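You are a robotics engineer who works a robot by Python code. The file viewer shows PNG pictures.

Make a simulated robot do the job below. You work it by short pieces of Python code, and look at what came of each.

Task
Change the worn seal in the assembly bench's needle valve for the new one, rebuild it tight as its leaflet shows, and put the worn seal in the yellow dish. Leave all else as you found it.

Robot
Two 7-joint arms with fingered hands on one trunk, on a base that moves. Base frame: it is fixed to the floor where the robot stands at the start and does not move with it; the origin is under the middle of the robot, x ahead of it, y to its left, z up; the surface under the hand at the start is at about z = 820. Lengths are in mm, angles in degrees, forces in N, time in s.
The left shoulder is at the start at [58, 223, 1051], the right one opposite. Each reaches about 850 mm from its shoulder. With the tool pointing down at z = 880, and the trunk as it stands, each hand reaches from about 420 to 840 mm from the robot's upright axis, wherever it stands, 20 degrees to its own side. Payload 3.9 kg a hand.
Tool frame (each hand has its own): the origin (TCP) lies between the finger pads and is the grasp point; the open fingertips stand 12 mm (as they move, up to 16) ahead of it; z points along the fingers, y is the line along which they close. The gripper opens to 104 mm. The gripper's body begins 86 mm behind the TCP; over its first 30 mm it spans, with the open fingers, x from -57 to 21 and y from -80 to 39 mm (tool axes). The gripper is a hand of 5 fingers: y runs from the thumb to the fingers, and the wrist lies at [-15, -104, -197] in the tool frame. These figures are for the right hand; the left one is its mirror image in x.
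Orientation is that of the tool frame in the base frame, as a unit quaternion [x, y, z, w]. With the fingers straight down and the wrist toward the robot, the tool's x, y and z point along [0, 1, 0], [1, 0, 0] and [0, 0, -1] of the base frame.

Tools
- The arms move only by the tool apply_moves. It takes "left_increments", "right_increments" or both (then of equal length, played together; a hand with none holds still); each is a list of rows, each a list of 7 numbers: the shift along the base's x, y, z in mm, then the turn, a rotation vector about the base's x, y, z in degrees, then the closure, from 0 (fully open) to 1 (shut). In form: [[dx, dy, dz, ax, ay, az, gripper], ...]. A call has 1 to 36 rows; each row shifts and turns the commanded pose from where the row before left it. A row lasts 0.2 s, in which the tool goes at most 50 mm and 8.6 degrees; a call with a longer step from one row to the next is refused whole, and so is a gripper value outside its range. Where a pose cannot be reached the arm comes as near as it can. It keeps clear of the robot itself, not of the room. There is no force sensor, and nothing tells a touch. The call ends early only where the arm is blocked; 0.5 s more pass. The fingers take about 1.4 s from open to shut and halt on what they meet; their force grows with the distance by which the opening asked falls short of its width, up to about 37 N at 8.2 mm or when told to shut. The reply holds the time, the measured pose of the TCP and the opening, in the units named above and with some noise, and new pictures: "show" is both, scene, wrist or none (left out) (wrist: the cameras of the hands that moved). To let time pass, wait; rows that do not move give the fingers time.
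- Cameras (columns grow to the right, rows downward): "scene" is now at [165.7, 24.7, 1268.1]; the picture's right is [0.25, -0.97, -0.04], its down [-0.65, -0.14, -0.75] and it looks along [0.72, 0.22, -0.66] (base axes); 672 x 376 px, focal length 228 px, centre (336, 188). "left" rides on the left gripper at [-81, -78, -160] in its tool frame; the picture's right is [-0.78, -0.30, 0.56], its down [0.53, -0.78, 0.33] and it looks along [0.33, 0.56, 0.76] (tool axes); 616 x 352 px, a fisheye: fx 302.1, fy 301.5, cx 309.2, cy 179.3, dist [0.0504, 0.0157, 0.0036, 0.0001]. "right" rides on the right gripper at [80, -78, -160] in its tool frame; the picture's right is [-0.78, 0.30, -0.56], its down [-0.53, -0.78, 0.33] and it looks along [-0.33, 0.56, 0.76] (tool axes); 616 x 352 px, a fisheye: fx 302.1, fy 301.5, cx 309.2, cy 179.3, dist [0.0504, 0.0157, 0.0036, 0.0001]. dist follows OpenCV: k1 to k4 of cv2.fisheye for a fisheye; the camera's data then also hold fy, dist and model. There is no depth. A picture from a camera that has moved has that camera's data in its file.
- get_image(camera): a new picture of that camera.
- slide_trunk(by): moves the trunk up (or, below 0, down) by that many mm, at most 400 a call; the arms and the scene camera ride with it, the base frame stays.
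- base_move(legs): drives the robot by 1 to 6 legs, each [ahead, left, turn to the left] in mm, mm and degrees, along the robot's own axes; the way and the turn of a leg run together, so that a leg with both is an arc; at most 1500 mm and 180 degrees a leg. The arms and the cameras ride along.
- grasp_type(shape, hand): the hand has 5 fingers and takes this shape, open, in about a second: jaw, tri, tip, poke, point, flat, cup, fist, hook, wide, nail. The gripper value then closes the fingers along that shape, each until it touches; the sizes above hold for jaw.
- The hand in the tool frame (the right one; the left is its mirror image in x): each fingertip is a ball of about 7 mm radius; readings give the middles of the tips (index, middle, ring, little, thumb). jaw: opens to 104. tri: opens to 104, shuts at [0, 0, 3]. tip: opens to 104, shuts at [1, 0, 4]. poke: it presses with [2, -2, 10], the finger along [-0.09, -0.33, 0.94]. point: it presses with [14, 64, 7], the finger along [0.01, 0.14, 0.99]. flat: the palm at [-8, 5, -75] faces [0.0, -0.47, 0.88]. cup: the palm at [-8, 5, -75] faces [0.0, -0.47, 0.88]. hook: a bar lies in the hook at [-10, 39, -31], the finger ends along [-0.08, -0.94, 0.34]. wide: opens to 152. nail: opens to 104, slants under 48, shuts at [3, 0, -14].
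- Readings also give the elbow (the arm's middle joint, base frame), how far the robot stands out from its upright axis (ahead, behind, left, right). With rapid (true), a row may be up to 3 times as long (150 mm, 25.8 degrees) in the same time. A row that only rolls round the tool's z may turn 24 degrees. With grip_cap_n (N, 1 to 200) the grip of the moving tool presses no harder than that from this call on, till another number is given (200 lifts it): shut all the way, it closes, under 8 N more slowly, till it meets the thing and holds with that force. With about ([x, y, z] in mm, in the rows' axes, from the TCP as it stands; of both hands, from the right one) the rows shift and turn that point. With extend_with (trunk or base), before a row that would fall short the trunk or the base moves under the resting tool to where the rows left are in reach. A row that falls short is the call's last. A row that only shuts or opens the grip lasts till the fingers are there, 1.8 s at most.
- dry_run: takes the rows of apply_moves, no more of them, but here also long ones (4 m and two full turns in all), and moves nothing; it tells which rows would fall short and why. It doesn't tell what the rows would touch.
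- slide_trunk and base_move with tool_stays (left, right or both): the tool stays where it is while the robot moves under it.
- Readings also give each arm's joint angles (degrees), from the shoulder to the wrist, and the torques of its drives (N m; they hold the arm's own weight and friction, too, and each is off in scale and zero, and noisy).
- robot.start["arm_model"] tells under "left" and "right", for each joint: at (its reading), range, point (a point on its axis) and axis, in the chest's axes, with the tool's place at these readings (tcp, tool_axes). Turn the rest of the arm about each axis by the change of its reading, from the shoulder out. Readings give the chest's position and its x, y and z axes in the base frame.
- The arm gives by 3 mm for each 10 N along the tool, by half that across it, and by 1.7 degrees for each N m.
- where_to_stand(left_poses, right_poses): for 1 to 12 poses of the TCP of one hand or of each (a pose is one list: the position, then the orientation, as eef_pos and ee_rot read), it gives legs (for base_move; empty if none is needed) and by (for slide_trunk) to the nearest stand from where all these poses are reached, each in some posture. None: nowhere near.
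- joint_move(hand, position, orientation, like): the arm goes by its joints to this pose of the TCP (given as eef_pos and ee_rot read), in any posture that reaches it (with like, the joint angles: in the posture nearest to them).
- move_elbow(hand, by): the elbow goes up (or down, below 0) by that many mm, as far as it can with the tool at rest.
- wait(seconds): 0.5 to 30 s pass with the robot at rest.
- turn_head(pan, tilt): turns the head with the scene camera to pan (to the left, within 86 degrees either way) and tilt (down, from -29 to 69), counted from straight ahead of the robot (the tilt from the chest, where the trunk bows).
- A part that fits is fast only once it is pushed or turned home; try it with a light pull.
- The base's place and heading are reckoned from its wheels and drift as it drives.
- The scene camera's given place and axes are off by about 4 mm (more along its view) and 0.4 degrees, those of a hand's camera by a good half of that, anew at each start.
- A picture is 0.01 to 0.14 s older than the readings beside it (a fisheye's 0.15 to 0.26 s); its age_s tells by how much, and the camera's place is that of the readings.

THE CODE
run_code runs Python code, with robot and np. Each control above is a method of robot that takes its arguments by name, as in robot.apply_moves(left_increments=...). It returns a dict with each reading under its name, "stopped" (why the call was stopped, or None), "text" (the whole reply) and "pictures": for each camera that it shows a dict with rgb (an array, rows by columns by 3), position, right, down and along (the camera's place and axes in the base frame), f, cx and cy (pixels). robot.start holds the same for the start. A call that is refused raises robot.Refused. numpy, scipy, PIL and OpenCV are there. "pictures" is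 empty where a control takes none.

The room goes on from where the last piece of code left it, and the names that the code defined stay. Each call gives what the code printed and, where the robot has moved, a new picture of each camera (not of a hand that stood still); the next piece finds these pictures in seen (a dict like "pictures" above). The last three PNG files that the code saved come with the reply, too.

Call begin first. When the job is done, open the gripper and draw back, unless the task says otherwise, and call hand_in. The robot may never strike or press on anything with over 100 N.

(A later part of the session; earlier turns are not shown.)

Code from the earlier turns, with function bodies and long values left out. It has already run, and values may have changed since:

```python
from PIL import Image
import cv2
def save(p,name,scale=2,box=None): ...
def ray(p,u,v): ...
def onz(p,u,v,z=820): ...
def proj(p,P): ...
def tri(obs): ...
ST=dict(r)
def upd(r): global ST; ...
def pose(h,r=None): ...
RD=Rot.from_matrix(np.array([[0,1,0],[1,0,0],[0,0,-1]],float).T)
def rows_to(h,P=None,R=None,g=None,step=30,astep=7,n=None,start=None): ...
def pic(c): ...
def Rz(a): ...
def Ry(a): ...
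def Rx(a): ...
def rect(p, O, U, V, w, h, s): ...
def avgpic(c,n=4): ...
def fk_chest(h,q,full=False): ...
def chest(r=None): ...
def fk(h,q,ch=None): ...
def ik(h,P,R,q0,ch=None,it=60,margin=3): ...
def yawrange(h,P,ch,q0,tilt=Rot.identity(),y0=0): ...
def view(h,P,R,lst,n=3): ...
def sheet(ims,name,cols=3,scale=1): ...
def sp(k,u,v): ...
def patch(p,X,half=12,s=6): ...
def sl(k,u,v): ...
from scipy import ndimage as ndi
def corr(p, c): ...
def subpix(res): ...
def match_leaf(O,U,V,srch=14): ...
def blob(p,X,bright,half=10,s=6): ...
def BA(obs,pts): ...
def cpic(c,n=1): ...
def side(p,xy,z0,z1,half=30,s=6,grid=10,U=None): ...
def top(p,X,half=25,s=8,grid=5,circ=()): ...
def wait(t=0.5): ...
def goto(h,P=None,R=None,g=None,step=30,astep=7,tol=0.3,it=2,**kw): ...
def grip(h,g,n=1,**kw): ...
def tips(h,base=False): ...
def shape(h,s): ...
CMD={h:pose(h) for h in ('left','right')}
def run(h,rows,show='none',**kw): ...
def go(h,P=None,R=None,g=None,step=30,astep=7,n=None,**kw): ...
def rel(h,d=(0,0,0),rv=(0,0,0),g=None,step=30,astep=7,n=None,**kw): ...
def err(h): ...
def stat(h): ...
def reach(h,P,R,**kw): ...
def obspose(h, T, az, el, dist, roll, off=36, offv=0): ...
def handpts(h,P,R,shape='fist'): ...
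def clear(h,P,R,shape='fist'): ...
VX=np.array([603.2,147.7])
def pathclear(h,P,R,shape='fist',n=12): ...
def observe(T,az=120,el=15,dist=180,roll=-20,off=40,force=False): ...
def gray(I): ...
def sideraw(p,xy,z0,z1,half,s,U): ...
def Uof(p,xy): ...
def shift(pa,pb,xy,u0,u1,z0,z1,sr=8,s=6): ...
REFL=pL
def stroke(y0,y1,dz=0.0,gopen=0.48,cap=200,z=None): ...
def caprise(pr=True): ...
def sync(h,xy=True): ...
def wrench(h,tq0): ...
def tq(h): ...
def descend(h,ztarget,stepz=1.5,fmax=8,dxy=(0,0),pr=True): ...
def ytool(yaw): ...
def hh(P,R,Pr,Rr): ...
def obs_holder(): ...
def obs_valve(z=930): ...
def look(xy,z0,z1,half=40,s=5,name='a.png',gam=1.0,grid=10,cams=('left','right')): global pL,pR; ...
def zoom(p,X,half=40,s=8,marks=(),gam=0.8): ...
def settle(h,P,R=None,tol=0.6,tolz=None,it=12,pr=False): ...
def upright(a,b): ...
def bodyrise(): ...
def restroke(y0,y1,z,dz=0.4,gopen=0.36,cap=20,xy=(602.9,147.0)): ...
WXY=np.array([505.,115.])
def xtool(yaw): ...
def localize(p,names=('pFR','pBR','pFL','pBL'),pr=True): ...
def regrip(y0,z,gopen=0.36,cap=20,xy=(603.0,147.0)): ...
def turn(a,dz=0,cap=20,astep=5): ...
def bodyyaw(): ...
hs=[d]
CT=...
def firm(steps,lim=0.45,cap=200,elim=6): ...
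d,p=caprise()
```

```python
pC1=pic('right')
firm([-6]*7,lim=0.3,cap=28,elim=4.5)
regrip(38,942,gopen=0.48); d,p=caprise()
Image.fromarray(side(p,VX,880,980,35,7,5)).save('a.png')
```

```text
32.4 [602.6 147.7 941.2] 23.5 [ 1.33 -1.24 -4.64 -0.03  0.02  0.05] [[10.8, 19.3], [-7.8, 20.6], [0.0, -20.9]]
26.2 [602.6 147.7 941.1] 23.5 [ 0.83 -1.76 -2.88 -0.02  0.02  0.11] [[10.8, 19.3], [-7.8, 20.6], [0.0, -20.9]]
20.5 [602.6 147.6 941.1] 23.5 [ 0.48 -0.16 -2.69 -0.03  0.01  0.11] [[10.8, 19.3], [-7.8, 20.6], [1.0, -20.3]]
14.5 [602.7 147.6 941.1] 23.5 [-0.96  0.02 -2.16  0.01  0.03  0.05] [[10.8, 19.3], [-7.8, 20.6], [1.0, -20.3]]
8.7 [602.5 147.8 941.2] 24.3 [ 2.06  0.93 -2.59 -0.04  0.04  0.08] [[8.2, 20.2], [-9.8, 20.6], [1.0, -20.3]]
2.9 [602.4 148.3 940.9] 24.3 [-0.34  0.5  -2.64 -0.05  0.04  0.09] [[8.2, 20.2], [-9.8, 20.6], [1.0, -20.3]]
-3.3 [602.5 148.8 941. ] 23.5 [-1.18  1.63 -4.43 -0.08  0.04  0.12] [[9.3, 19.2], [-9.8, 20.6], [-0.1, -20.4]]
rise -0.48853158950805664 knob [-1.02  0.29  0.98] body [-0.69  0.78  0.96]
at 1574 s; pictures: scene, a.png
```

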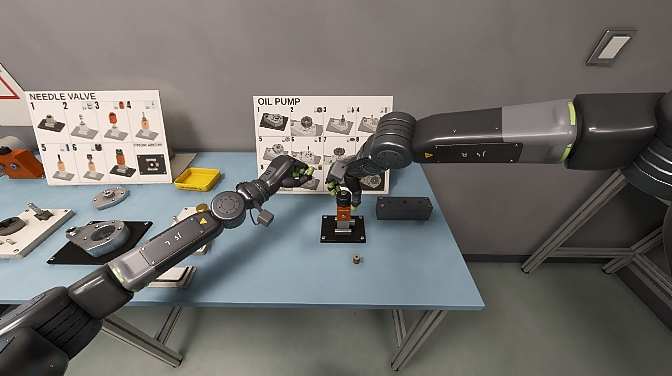

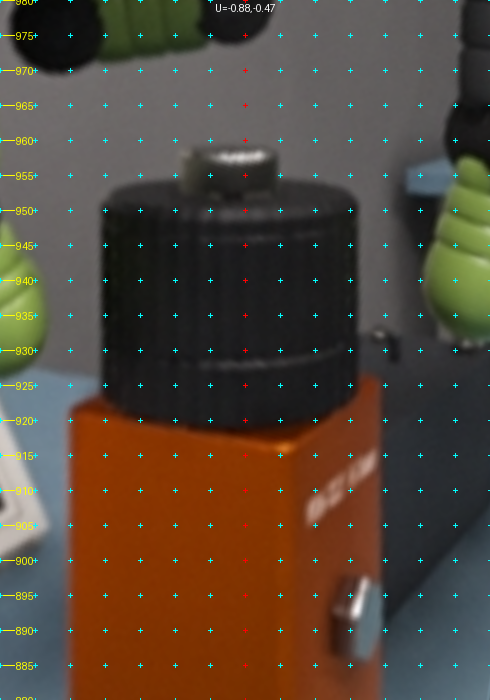

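```python
def ribs(p):
    # unwrap the cap's wall: brightness against the angle
    b=shift(REFL,p,VX,5,24,880,912); U=Uof(p,VX); c=np.r_[VX,0]+U*(b[0]-1.45); n=np.array([U[1],-U[0],0])
    if n@(p['position']-c)<0: n=-n
    a=np.radians(np.arange(-28,22,0.25)); z=np.arange(934,948,0.5)
    P=c+18*(np.cos(a)[None,:,None]*n+np.sin(a)[None,:,None]*U)+z[:,None,None]*np.array([0,0,1.])
    uv=proj(p,P).astype(np.float32); g=cv2.remap(gray(p['rgb']),uv[...,0],uv[...,1],cv2.INTER_CUBIC).mean(0)
    g=g-ndi.gaussian_filter1d(g,24); return np.degrees(a),g
a,g=ribs(p); pers=np.arange(5,16,0.1); amp=[abs(np.sum(g*np.hanning(len(g))*np.exp(2j*np.pi*a/q))) for q in pers]; PER=pers[np.argmax(amp)]; print('period',PER,max(amp))
def phase(p):
    a,g=ribs(p); s=np.sum(g*np.hanning(len(g))*np.exp(2j*np.pi*a/PER)); return np.angle(s)/(2*np.pi)*PER,abs(s)
def firm2(n,a=-3,lim=0.33,cap=32,elim=4.5):
    ph0=phase(cpic('left'))[0]; tot=0
    grip('right',0.58); grip('right',1.0,grip_cap_n=cap); wait(); t0=tq('right'); still=0
    for i in range(n+1):
        if i: r=rel('right',rv=(0,0,a),n=1); wait()
        ph,am=phase(cpic('left')); d=(ph-ph0+PER/2-a/2*(i>0))%PER-PER/2+a/2*(i>0); ph0=ph; tot+=d
        yaw=(pose('right')[1]*RD.inv()).as_rotvec(degrees=True)[2]; w=wrench('right',t0)
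        print(round(yaw,1),'cap',round(tot,1),'amp',round(am),pose('right')[0],w.round(2),tips('right')[[0,1,4],:2].tolist())
        still=still+1 if abs(d)<0.8 and i else 0
        if w[5]>lim or np.linalg.norm(err('right')[0][:2])>elim or still>=5: break
    return ph0
phl=firm2(14)
```

```text
period 9.499999999999984 85.85185318552925
38.6 cap -0.1 amp 91 [601.8 145.7 941.6] [-0. -0. -0. -0. -0. -0.] [[9.3, 20.8], [-9.7, 20.8], [0.2, -21.5]]
35.7 cap -1.1 amp 94 [601.6 146.1 941.6] [-1.09  1.26  0.12  0.   -0.    0.03] [[8.6, 20.1], [-8.9, 21.2], [0.2, -21.5]]
32.9 cap -4.3 amp 93 [602.3 146.8 941.7] [-2.26  2.18  0.03  0.01  0.   -0.02] [[7.9, 19.8], [-9.3, 20.6], [0.2, -21.5]]
29.7 cap -6.6 amp 95 [602.4 147.3 941.7] [-2.68  1.14  0.4   0.03  0.01  0.01] [[7.9, 19.8], [-9.3, 20.6], [-0.8, -20.9]]
26.8 cap -8.5 amp 95 [601.7 147.6 942.3] [-2.07  1.55  0.09 -0.    0.01  0.06] [[7.9, 19.8], [-9.3, 20.6], [-1.9, -20.7]]
23.6 cap -11.1 amp 96 [601.6 147.7 942.3] [-0.6   3.   -0.13 -0.02  0.01  0.07] [[7.9, 19.8], [-9.3, 20.6], [-1.9, -20.7]]
20.8 cap -15.4 amp 88 [601.6 147.9 942.2] [-1.04  1.56 -0.31 -0.03 -0.01  0.1 ] [[7.9, 19.8], [-9.3, 20.6], [-0.5, -21.7]]
18.1 cap -18.1 amp 85 [601.8 147.9 942.2] [-2.57  2.8  -0.33 -0.01 -0.01  0.08] [[7.9, 19.8], [-9.3, 20.6], [-0.5, -21.7]]
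15.1 cap -20.7 amp 84 [601.7 148.  942.2] [-0.56  3.52  0.13 -0.05 -0.02  0.13] [[7.9, 19.8], [-9.3, 20.6], [-0.5, -21.7]]
11.8 cap -23.7 amp 94 [602.  148.2 942. ] [-3.59  2.73  3.3  -0.04  0.    0.11] [[8.6, 19.8], [-9.3, 20.6], [-0.5, -21.7]]
9.2 cap -26.7 amp 92 [601.9 148.1 942.2] [-1.27  4.46  0.75 -0.06 -0.01  0.11] [[8.6, 19.8], [-9.3, 20.6], [-0.5, -21.7]]
6.3 cap -27.3 amp 87 [602.8 147.8 942.1] [-3.14  5.07  2.2  -0.06 -0.01  0.13] [[8.2, 19.6], [-9.3, 20.6], [-1.7, -21.4]]
3.1 cap -27.4 amp 85 [602.8 148.  942.1] [-0.76  6.59  1.55 -0.12 -0.05  0.16] [[8.2, 19.6], [-9.3, 20.6], [-2.8, -20.9]]
0.5 cap -27.3 amp 83 [602.8 148.2 942.2] [ 0.2   6.42 -0.12 -0.12  0.    0.21] [[8.2, 19.6], [-10.1, 21.5], [-4.1, -21.5]]
-2.4 cap -27.1 amp 78 [602.7 149.4 941.8] [-0.49  7.32 -0.06 -0.18 -0.01  0.32] [[8.2, 19.6], [-7.2, 22.1], [-2.8, -21.3]]
at 1592 s; pictures: scene, right
```

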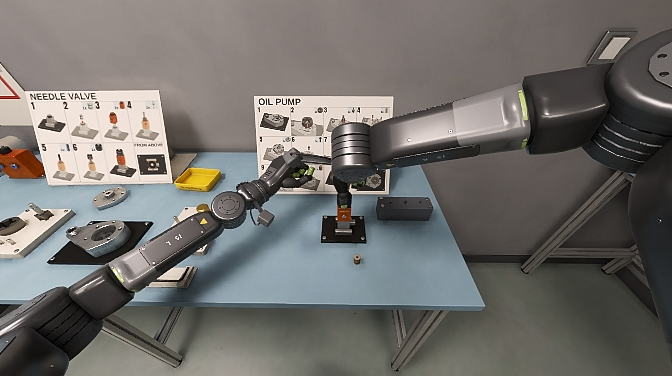

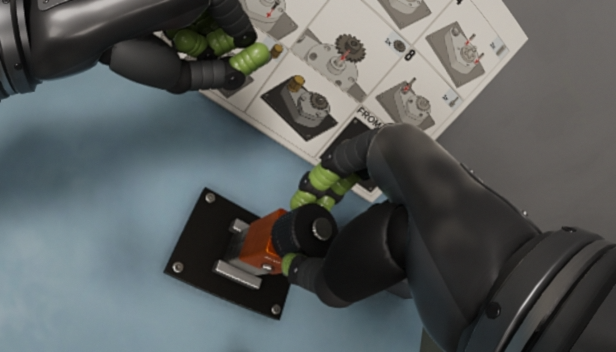

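```python
t0=tq('right')
for i in range(2):
    rel('right',rv=(0,0,-2),n=1); wait(); print(phase(cpic('left')),phl,pose('right')[0],wrench('right',t0).round(2),tips('right')[[0,1,4],:2].tolist())
grip('right',0.45); wait(); sync('right'); print(phase(cpic('left')))
regrip(38,942,gopen=0.45); d,p=caprise(); print(phase(p))
Image.fromarray(side(p,VX,880,980,35,7,5)).save('a.png')
```

```text
(np.float64(0.8182915142542957), np.float64(66.61431638373118)) 1.0392755095856883 [602.9 149.9 941.8] [-0.04 -0.19 -0.35 -0.05 -0.02  0.07] [[8.6, 18.4], [-7.2, 22.1], [-0.7, -20.4]]
(np.float64(0.9894360557567855), np.float64(71.0747500277489)) 1.0392755095856883 [602.7 149.9 941.8] [ 1.95  1.26 -1.08 -0.07 -0.01  0.1 ] [[9.1, 17.3], [-7.2, 22.1], [-0.7, -20.4]]
(np.float64(0.9665922499437325), np.float64(75.86659024989291))
rise -0.5729126930236816 knob [-0.37  0.13  0.98] body [-0.01  0.71  0.96]
(np.float64(0.4631676817116859), np.float64(87.3160623606917))
at 1600 s; pictures: scene, right, a.png
```

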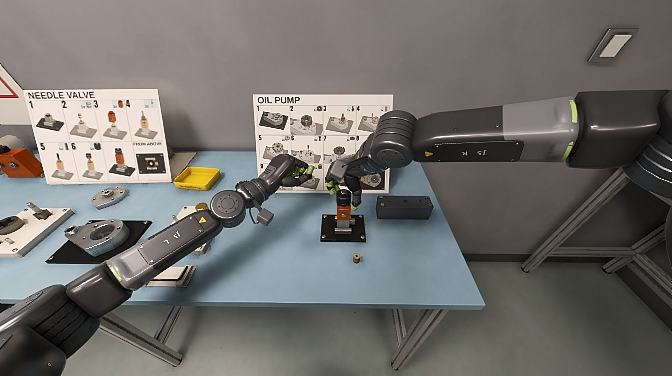

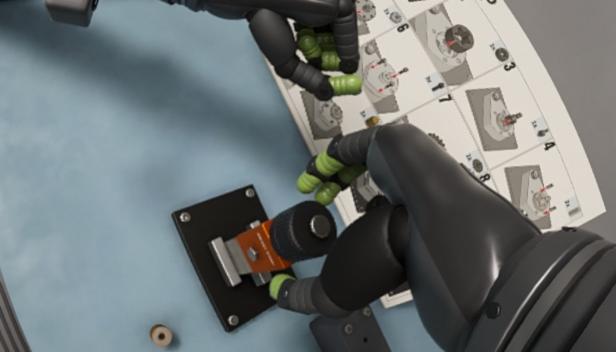

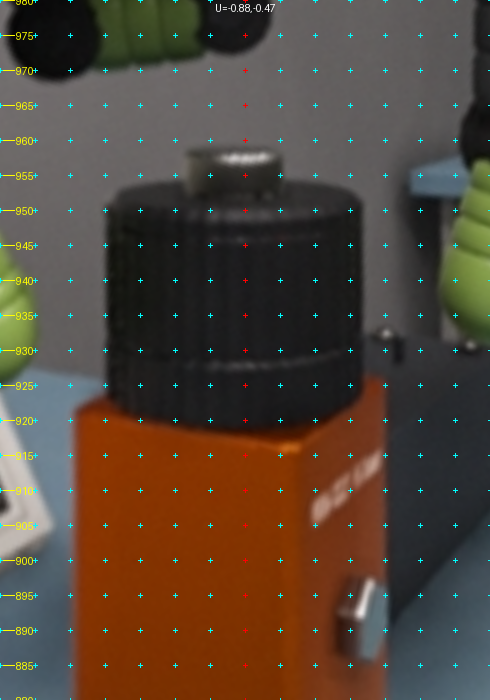

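```python
phl=firm2(6,lim=0.4,cap=32)
grip('right',0.42); wait(); sync('right'); print('after release',phase(cpic('left')),phl)
rel('right',(0,0,55),step=8); wait(); d,p=caprise(); print(phase(p))
Image.fromarray(side(p,VX,820,980,40,5,10)).save('a.png')
```

```text
38.7 cap 0.2 amp 98 [601.4 148.4 941.9] [-0. -0. -0. -0. -0. -0.] [[8.5, 20.4], [-9.6, 20.9], [-0.2, -20.1]]
35.6 cap -0.1 amp 109 [601.3 149.  941.8] [-1.73  1.49 -1.11 -0.   -0.    0.05] [[8.7, 19.2], [-9.6, 20.9], [-1.7, -21.0]]
32.9 cap -0.0 amp 110 [601.6 147.9 940.9] [-1.64  0.49  1.37  0.01  0.02  0.01] [[8.6, 18.5], [-9.6, 20.9], [-3.4, -21.2]]
30.0 cap -0.2 amp 112 [601.7 148.2 941. ] [-1.82  2.1  -1.9  -0.04 -0.04  0.09] [[8.6, 18.5], [-9.6, 20.9], [-2.6, -21.1]]
27.5 cap -0.3 amp 107 [600.9 151.3 940.2] [-1.32  4.89 -0.61 -0.13 -0.09  0.24] [[8.0, 18.9], [-9.6, 20.9], [-4.2, -20.9]]
after release (np.float64(0.8380523131347387), np.float64(95.52592098258143)) 0.07445729862151836
rise -0.6254830360412598 knob [-0.37  0.51  0.95] body [-0.1   1.14  0.97]
(np.float64(0.6793562951929368), np.float64(87.31468432339699))
at 1612 s; pictures: scene, right, a.png
```

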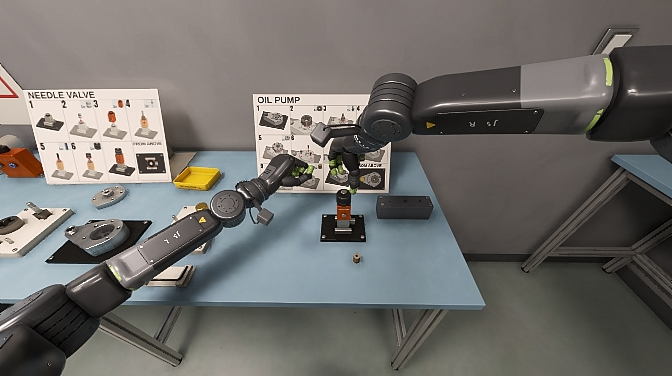

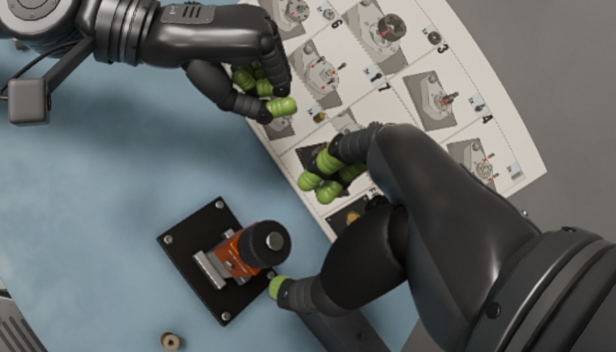

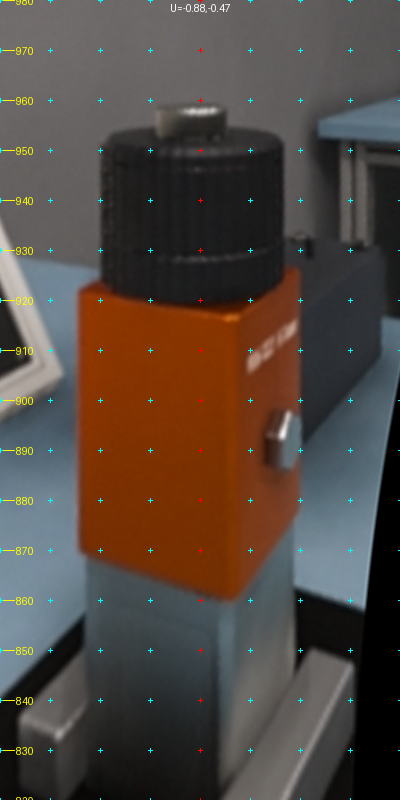

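```python
rel('right',(0,0,15),step=10)
P0,R0_=CMD['left']
go('left',[650,320,1040],R0_,step=20); print(pathclear('left',np.array([540,470,1080.]),RD),reach('left',np.array([540,470,1080.]),RD)[0])
go('left',[540,470,1080],RD,step=25,astep=6); wait(); stat('left')
grip('right',0.68)
go('right',np.r_[WXY,1010],Rz(30)*RD,step=20); go('right',[503.8,113.8,862],step=15); wait(); sync('right'); stat('right')
pR=cpic('right'); sheet([top(pR,[503.8,113.8,842],25,8)],'a.png',cols=1)
```

```text
{'table': 172, 'leaf': 160, 'axis': 156} True
left [ 539.7  467.1 1080.6] rv [-0.3  0.  -0.2] err [-0.3 -2.9  0.6] [-0.3  0.  -0.2] w 96.1 q [153, 61, -128, 111, 93, -67, 45] tq [8.71, -7.21, 4.25, -2.43, -0.43, 0.69, 0.04]
right [502.3 112.1 861.6] rv [-0.2  0.2 30.3] err [0. 0. 0.] [-0.2  0.1  0.3] w 31.5 q [117, 33, -123, 124, -127, 48, -100] tq [16.04, 0.26, 5.4, -0.9, -0.41, -0.08, 0.07]
at 1625 s; pictures: scene, right, left, a.png
```

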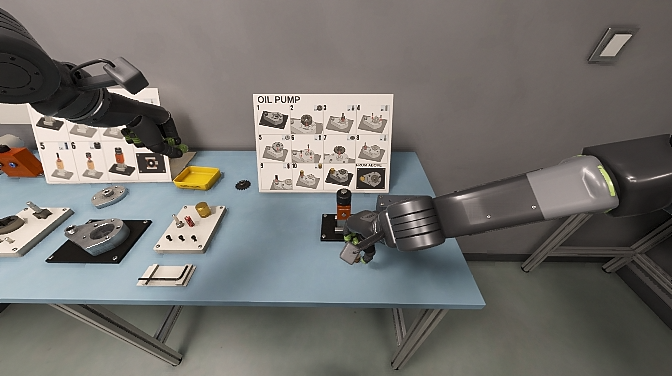

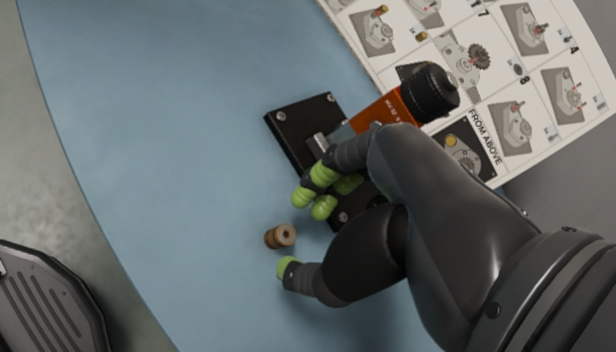

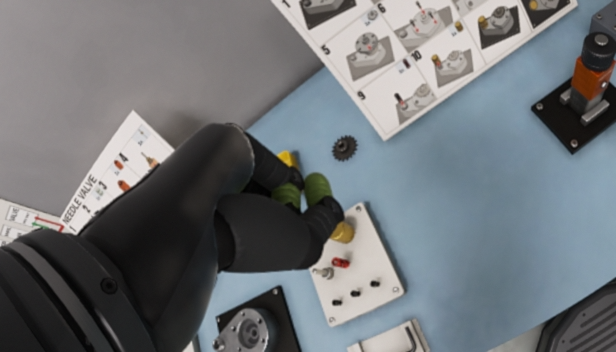

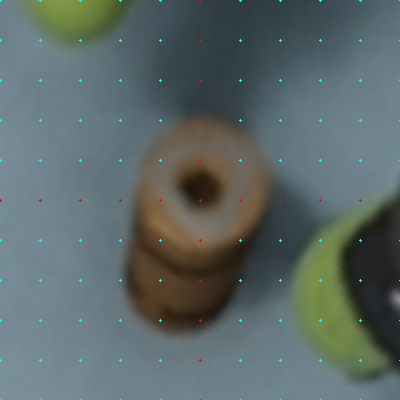

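```python
grip('right',0.73)
settle('right',[503.0,113.9,839],tol=0.9,tolz=1.0,it=6); stat('right')
grip('right',1.0,grip_cap_n=10); wait(); stat('right'); print(tips('right')[[0,1,4]].tolist())
sync('right'); rel('right',(0,0,25),step=5); go('right',[505,100,1020],step=20); go('right',[560,-20,1040],Rz(0)*RD,step=20); wait(); stat('right')
pR=cpic('right'); sheet([zoom(pR,pose('right')[0],45,6)],'a.png',cols=1)
print(ST['stands out'],ST['robot x, y, heading'])
```

```text
settle left [-0.6  0.5 -0.7]
right [503.6 113.4 839.7] rv [-0.2  0.2 30.3] err [2.2 0.9 1.5] [-0.2  0.1  0.3] w 27.6 q [113, 33, -123, 123, -132, 49, -98] tq [16.09, -0.04, 5.16, -1.06, -0.48, -0.15, 0.0]
right [503.4 113.4 839.7] rv [-0.2  0.2 30.3] err [2.  0.9 1.5] [-0.2  0.1  0.3] w 8.2 q [113, 33, -123, 123, -132, 49, -98] tq [16.22, 0.42, 5.44, -0.27, -0.44, -0.06, 0.08]
[[8.3, 8.3, 3.4], [-9.6, 10.8, 3.2], [0.0, -12.3, 3.2]]
right [ 557.6  -20.5 1040.9] rv [0.2 0.2 0.6] err [-2.4 -0.5  0.9] [0.2 0.2 0.6] w 8.2 q [143, 46, -123, 115, -95, 64, -112] tq [14.03, -3.96, 5.32, -3.16, -0.54, -0.24, 0.15]
[542.0, 404.0, 581.0, 524.0] [64.9, 156.6, 1.2]
at 1641 s; pictures: scene, right, a.png
```

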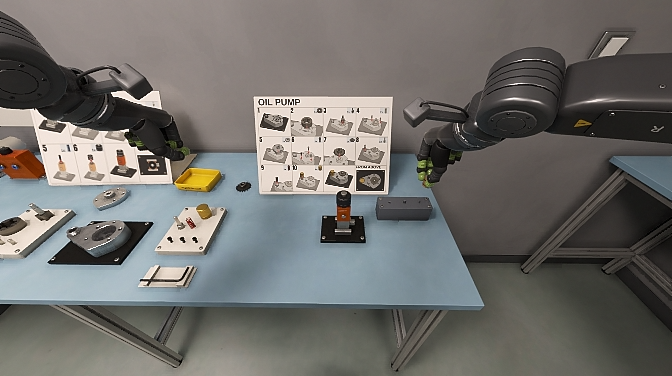

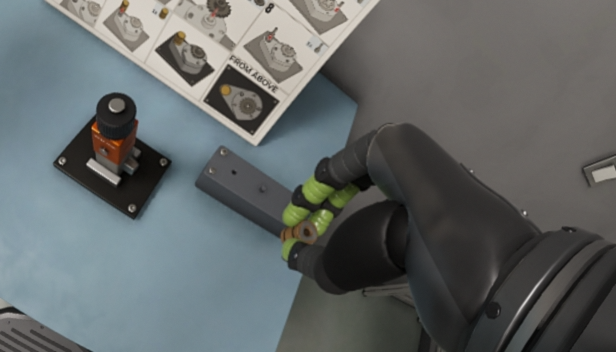

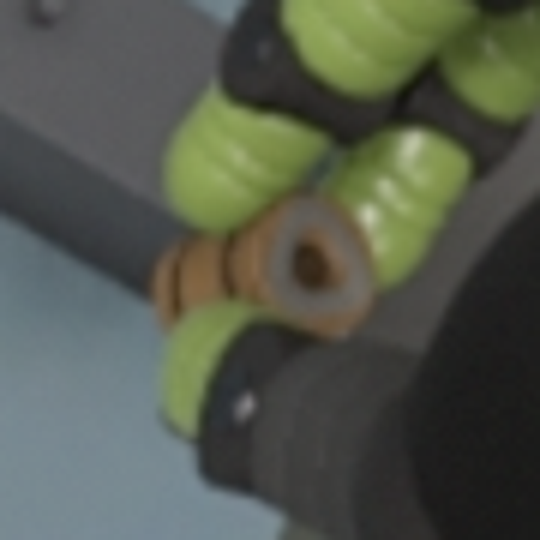

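```python
r=upd(robot.base_move(legs=[[10,650,0]])); print(r['stopped'],r['robot x, y, heading']); wait()
for h in ('left','right'): CMD[h]=pose(h)
stat('right')
pD1=cpic('right'); pS=cpic('scene'); save(pD1,'a.png',2); save(pS,'b.png',2)
```

```text
None [64.2, 799.1, 1.4]
right [ 559.6  618.4 1041.6] rv [0.2 0.2 0.5] err [0. 0. 0.] [0. 0. 0.] w 7.8 q [143, 46, -123, 115, -95, 64, -112] tq [13.76, -3.0, 5.75, -2.59, -0.54, -0.23, 0.08]
at 1646 s; pictures: scene, right, left, a.png, b.png
```

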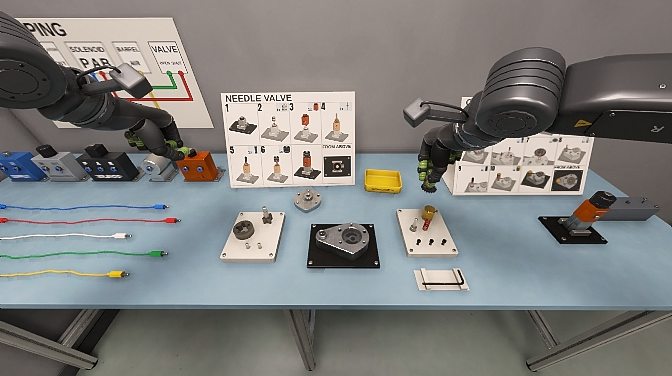

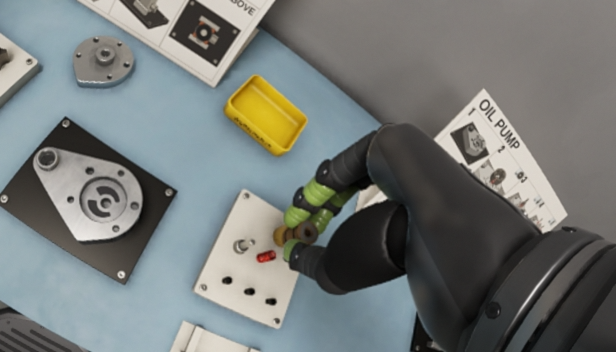

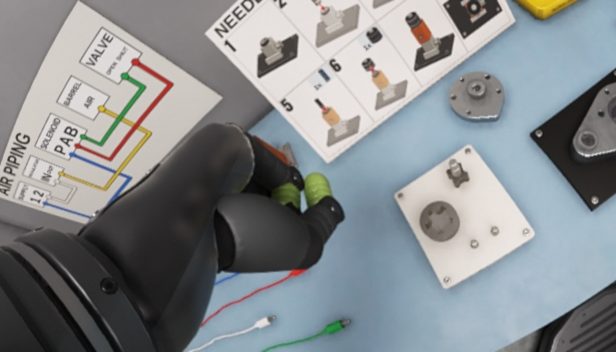

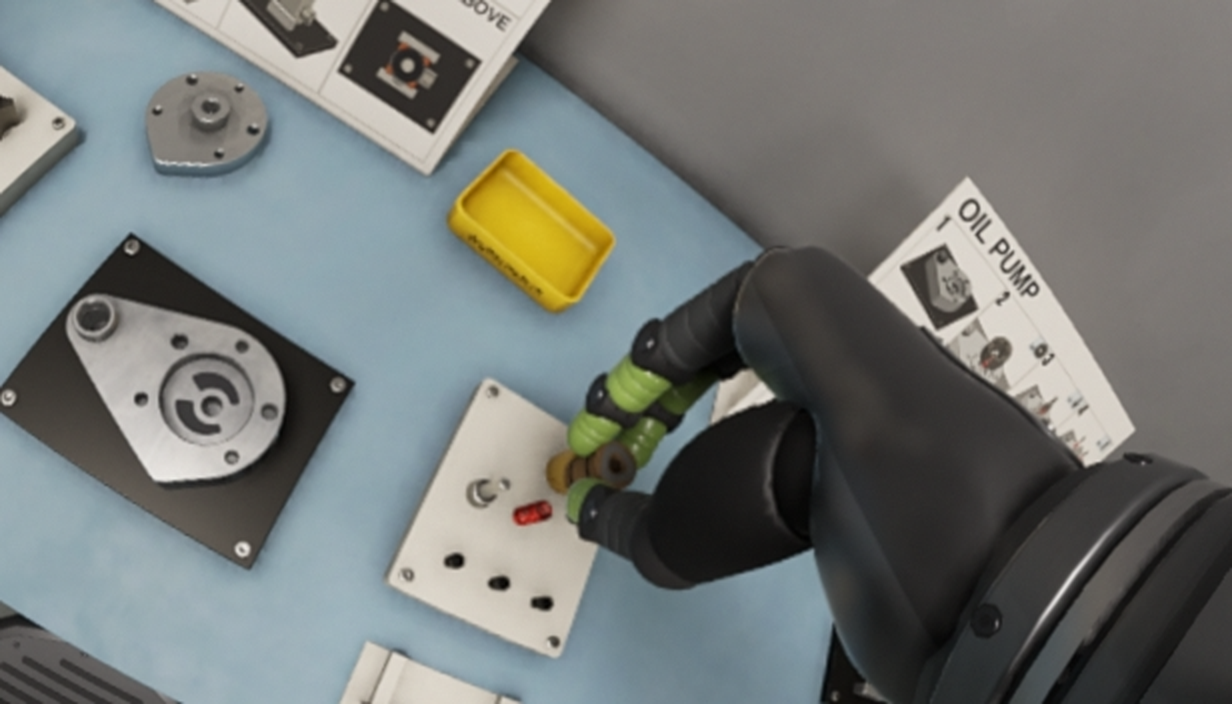

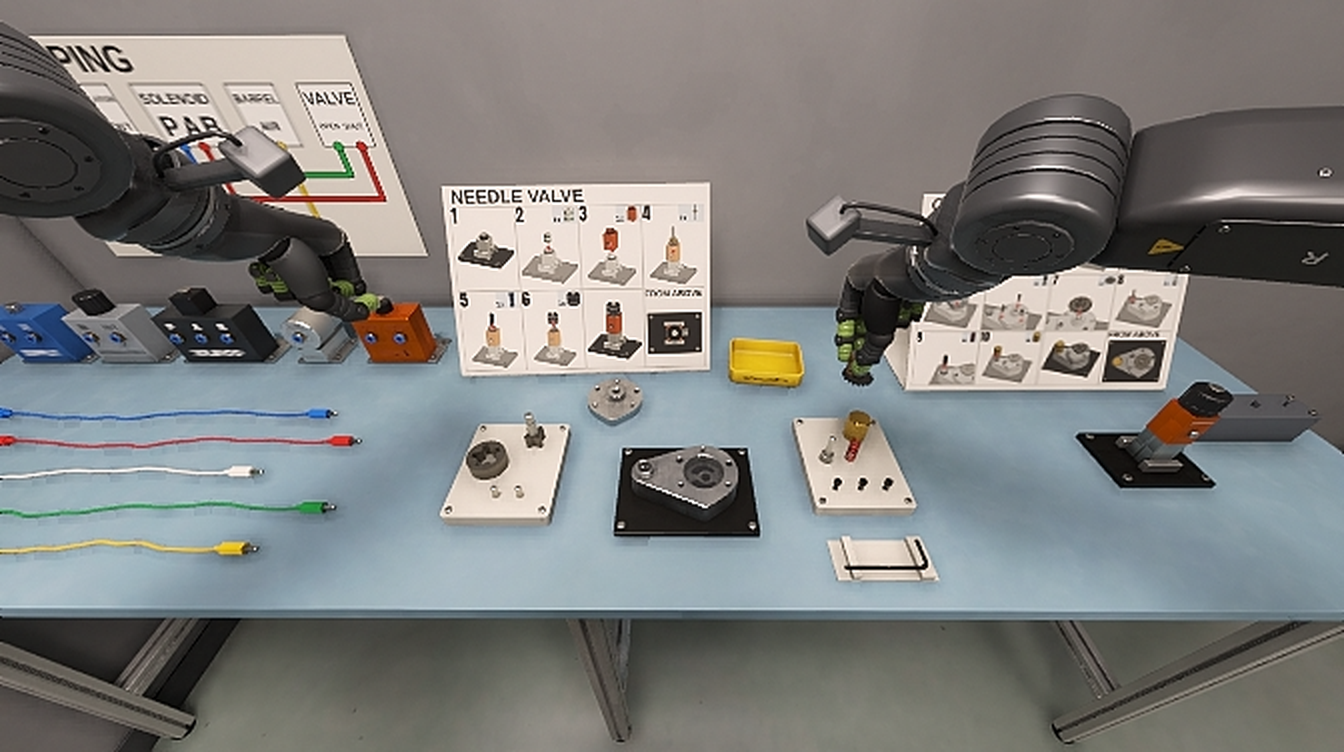

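```python
for z in (845,855): print([onz(pD1,u/2,v/2,z).round() for u,v in [(512,149),(617,240),(561,309),(446,215)]])
print('leaflet corner',onz(pD1,428/2,175/2,820))
print(reach('right',np.array([700,620,980.]),RD))
go('right',[700,620,980],RD,step=20); wait(); stat('right')
pD2=cpic('right'); save(pD2,'a.png',2)
```

```text
[array([851., 700., 845.]), array([839., 584., 845.]), array([745., 601., 845.]), array([755., 711., 845.])]
[array([840., 700., 855.]), array([829., 587., 855.]), array([737., 604., 855.]), array([747., 710., 855.])]
leaflet corner [796.42 742.31 820.  ]
(True, 'every row is in reach\nright fingertips at the last pose, as now bent (base frame): [[707.0, 628.0, 975.0], [710.0, 612.0, 976.0], [694.0, 595.0, 1044.0], [694.0, 583.0, 1049.0], [686.0, 620.0, 976.0]]')
right [697.6 619.8 980.7] rv [0.1 0.1 0. ] err [-2.4 -0.2  0.7] [0.1 0.1 0. ] w 7.0 q [124, 34, -122, 85, -96, 53, -124] tq [19.96, -1.18, 5.72, -3.15, -0.35, -0.32, 0.12]
at 1649 s; pictures: scene, right, a.png
```

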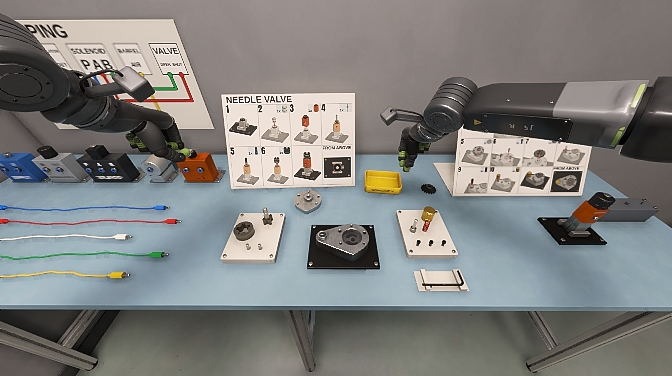

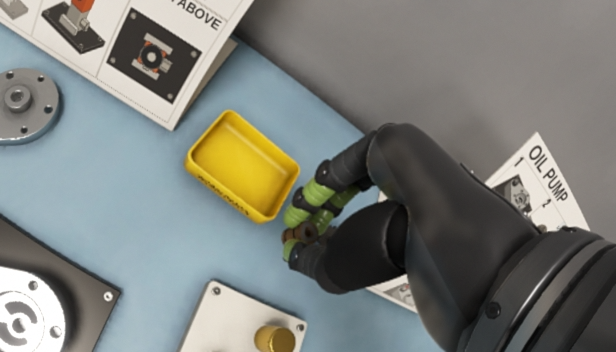

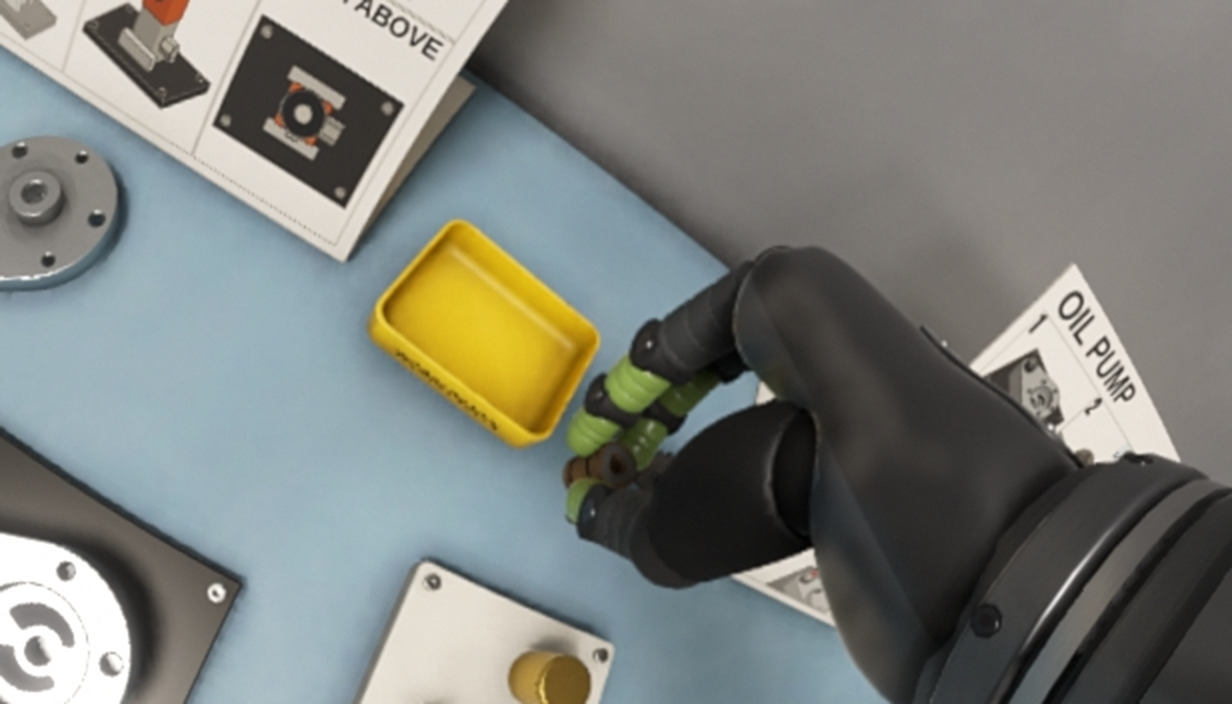

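```python
cs=[]
for a,b in [((512,150),(457,221)),((615,240),(599,338)),((576,300),(547,433)),((456,203),(377,307))]:
    X,e=tri([(pD1,a[0]/2,a[1]/2),(pD2,b[0]/2,b[1]/2)]); cs.append(X); print(X,e)
DC=np.mean(cs,0); print(DC)
sheet([top(pD2,DC,70,4,10)],'a.png',cols=1)
for Rr in (RD,Ry(-10)*RD,Ry(-15)*RD):
    print(reach('right',np.r_[DC[:2],900],Rr),reach('right',np.r_[DC[:2],843],Rr)[0])
```

```text
[850.58 700.26 844.13] [0.48 0.48]
[840.02 584.67 842.28] [0.14 0.14]
[763.55 591.82 840.71] [0.22 0.22]
[774.68 710.5  838.44] [0.33 0.33]
[807.21 646.81 841.39]
(True, 'every row is in reach\nright fingertips at the last pose, as now bent (base frame): [[813.0, 656.0, 895.0], [817.0, 638.0, 895.0], [800.0, 622.0, 964.0], [800.0, 610.0, 969.0], [792.0, 647.0, 896.0]]') True
(True, 'every row is in reach\nright fingertips at the last pose, as now bent (base frame): [[814.0, 656.0, 897.0], [818.0, 638.0, 897.0], [789.0, 622.0, 962.0], [788.0, 610.0, 967.0], [793.0, 647.0, 894.0]]') True
(True, 'every row is in reach\nright fingertips at the last pose, as now bent (base frame): [[814.0, 656.0, 897.0], [818.0, 638.0, 898.0], [784.0, 622.0, 961.0], [782.0, 610.0, 966.0], [794.0, 647.0, 893.0]]') True
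at 1649 s; pictures: scene, a.png
```

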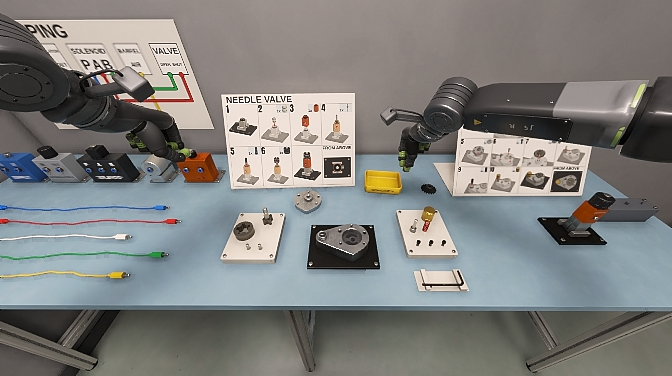

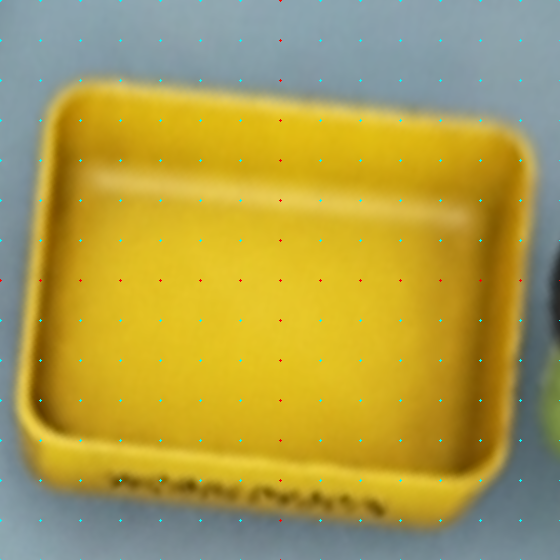

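```python
go('right',[805,647,940],RD,step=15); go('right',[805,647,858],step=10); wait(); sync('right'); stat('right')
descend('right',838,stepz=2,fmax=4.0)
rel('right',(0,0,1),n=1); wait(); stat('right')
grip('right',0.73); wait(); rel('right',(0,0,40),step=6); go('right',[720,620,1000],step=20); wait()
pR=cpic('right'); save(pR,'a.png',2); sheet([top(pR,DC,70,4,10)],'b.png',cols=1)
```

```text
right [803.5 648.7 856.3] rv [0.1 0.1 0. ] err [0. 0. 0.] [0.1 0.1 0. ] w 7.0 q [102, 15, -121, 47, -89, 42, -139] tq [25.07, 0.62, 3.79, -1.99, -0.31, -0.52, 0.09]
[802.4 647.2 855.8] err [-1.1 -1.5  1.5] F [-0.9  0.4  0.6]
[803.4 647.7 852.6] err [-0.1 -1.   0.3] F [-0.5  0.1  0.3]
[804.4 648.6 851.1] err [ 0.9 -0.1  0.8] F [-1.8 -0.2  1.8]
[803.5 647.4 848.6] err [ 0.  -1.3  0.3] F [-0.5  0.2  0.5]
[803.5 646.1 847.1] err [ 0.  -2.6  0.8] F [-0.9  0.2  0.6]
[802.5 647.6 845.3] err [-1.  -1.1  1. ] F [-0.5  0.3  0.6]
[804.3 646.2 843.1] err [ 0.8 -2.5  0.8] F [ 0.2  0.2 -0.3]
[803.4 646.8 842.8] err [-0.1 -1.9  2.5] F [-0.2 -0.3  2.6]
[803.9 647.2 841.4] err [ 0.4 -1.5  3.1] F [-0.2  0.   4.3]
contact
right [804.1 647.6 841.5] rv [0.1 0.1 0. ] err [ 0.6 -1.1  2.2] [0.1 0.1 0. ] w 7.4 q [100, 15, -121, 46, -89, 41, -139] tq [22.02, 0.46, 2.85, -1.92, -0.15, -0.28, 0.16]
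at 1666 s; pictures: scene, right, a.png, b.png
```

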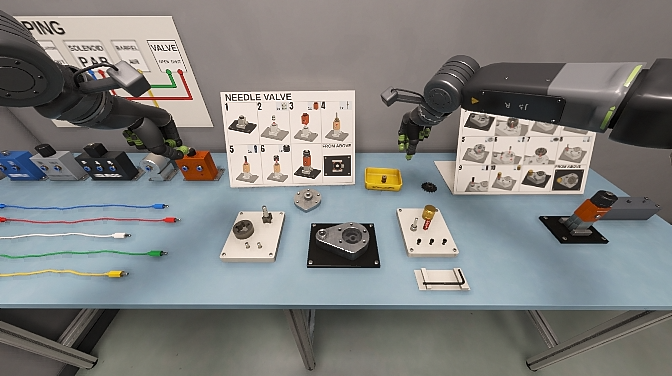

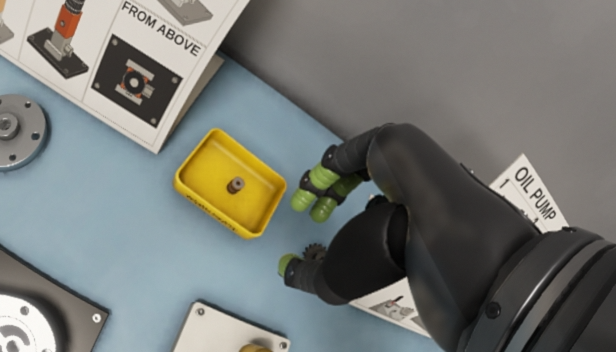

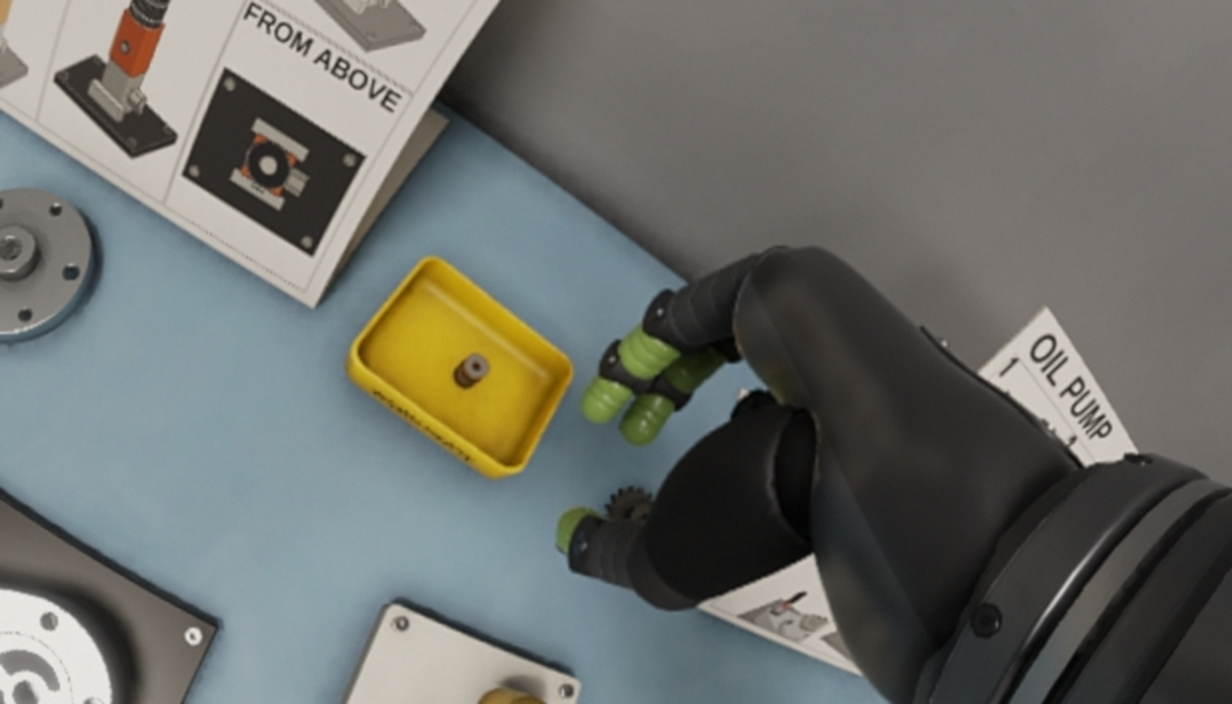

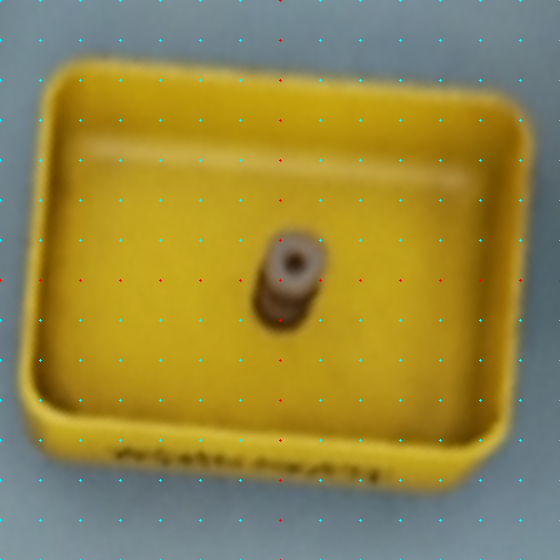

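```python
go('right',[520,560,1090],RD,step=20); shape('right','jaw'); shape('left','jaw'); grip('right',0.0,grip_cap_n=200)
r=upd(robot.base_move(legs=[[-30,-520,0]])); print(r['stopped'],r['robot x, y, heading'])
r=robot.turn_head(pan=5,tilt=33); wait(1)
pS=cpic('scene'); save(pS,'a.png',2.5); pR=cpic('right'); save(pR,'b.png',2)
print(ST['left_eef_pos'], ST['right_eef_pos'], ST['left_grip_width'], ST['right_grip_width'])
```

```text
None [43.0, 258.8, 0.9]
[519.3, 563.4, 1082.5] [495.7, 16.7, 1091.3] 98.3 97.1
at 1678 s; pictures: scene, right, left, a.png, b.png
```

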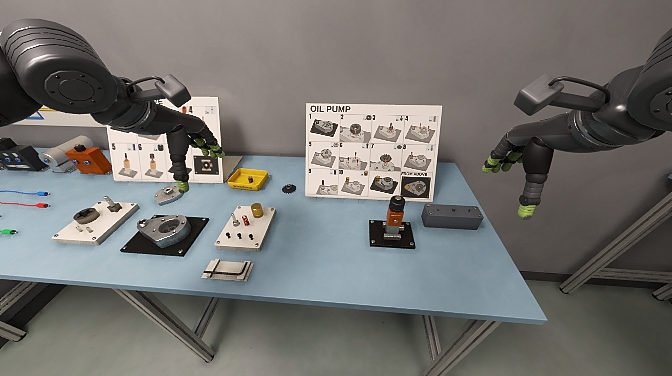

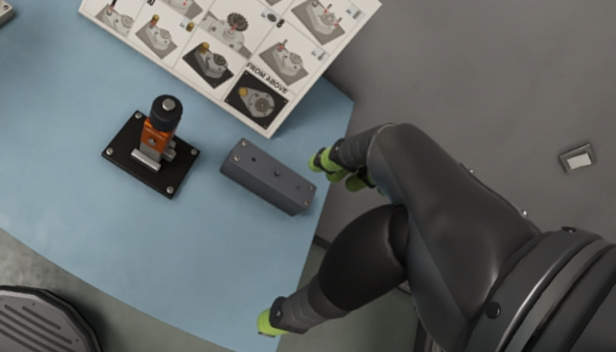

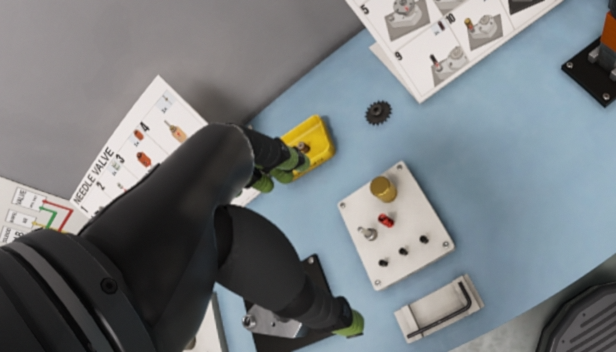

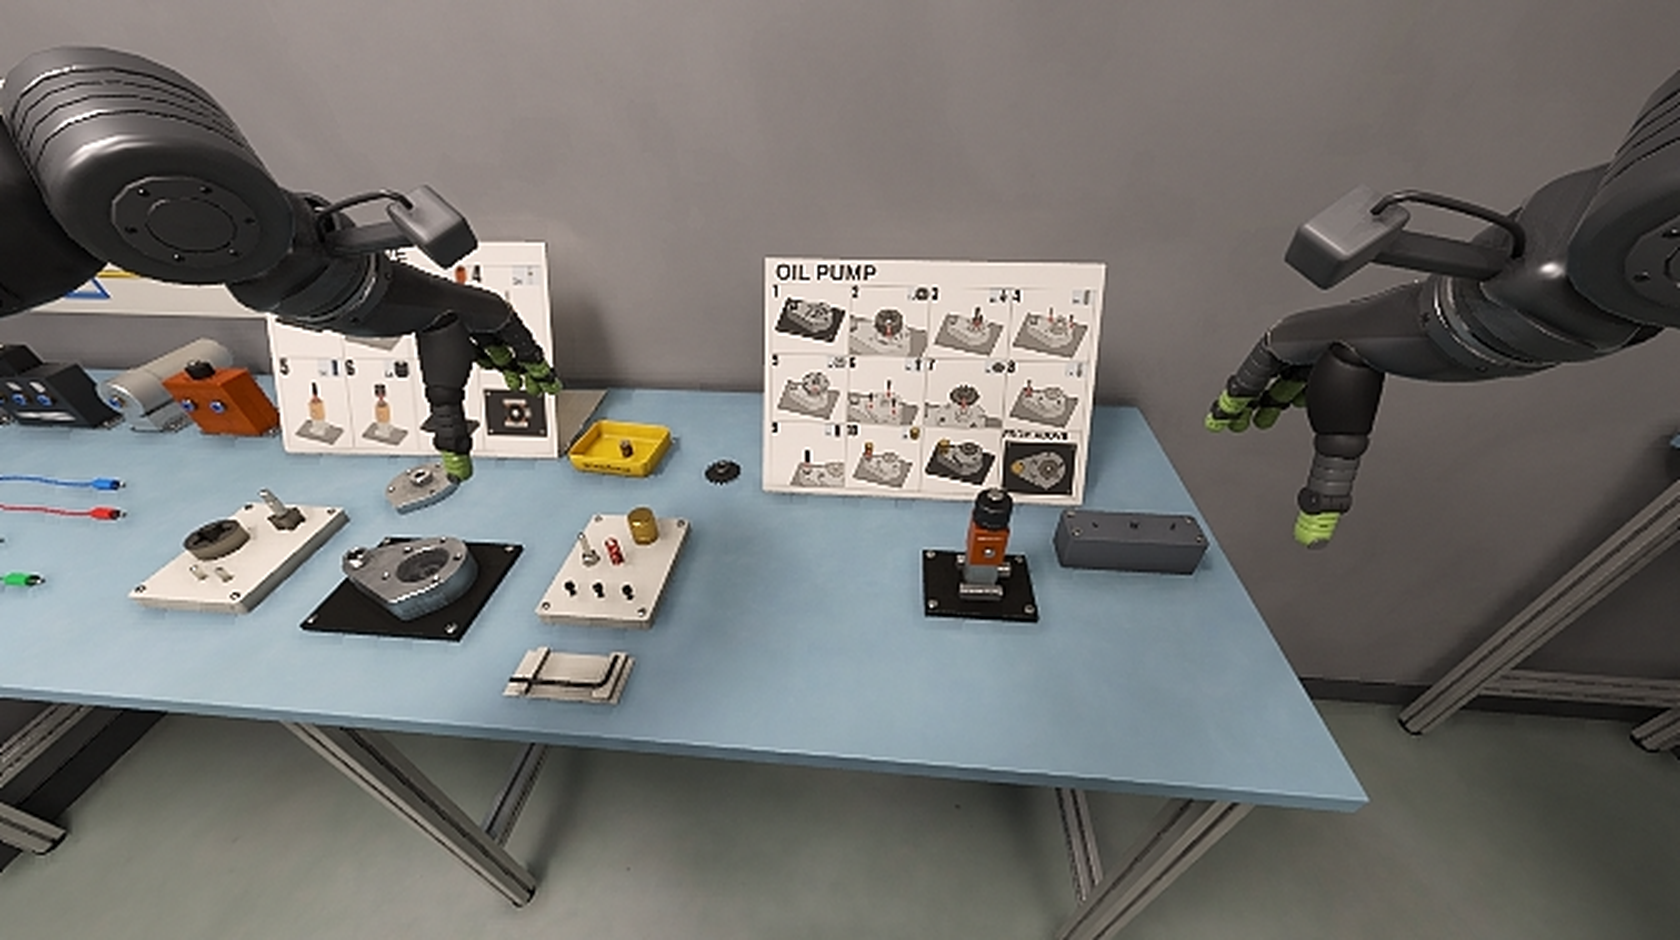

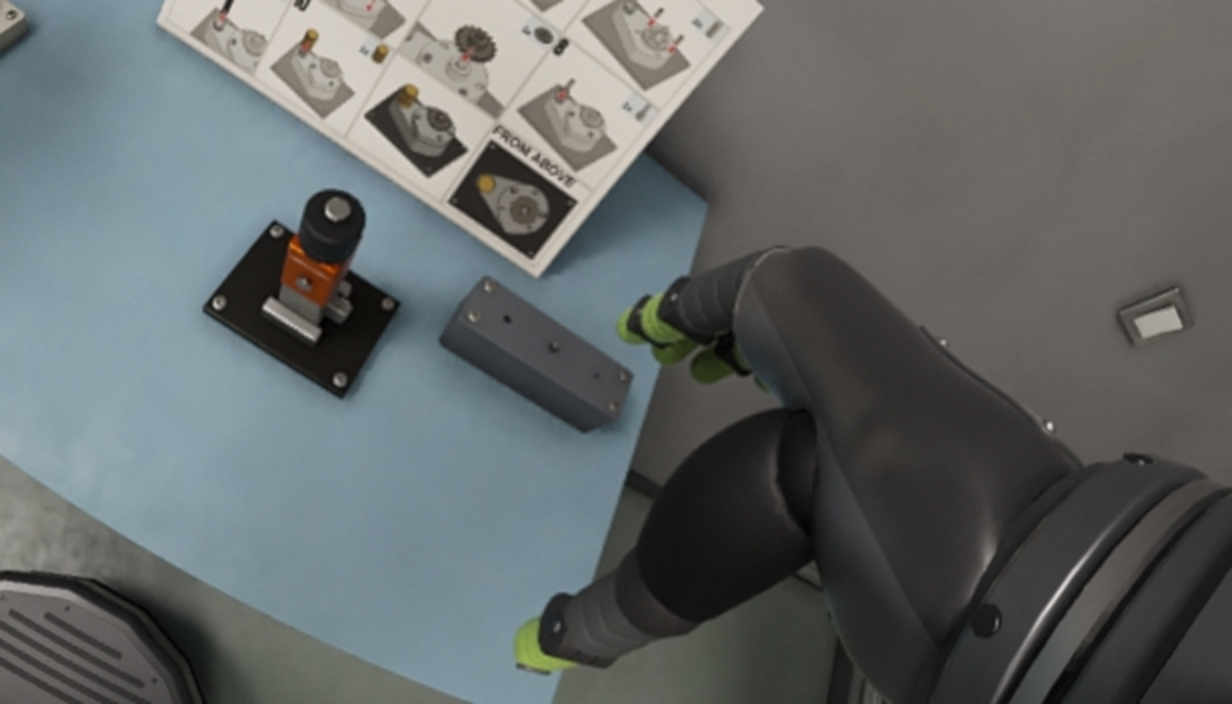

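Request:
hand_in()

```text
Handed in.
```

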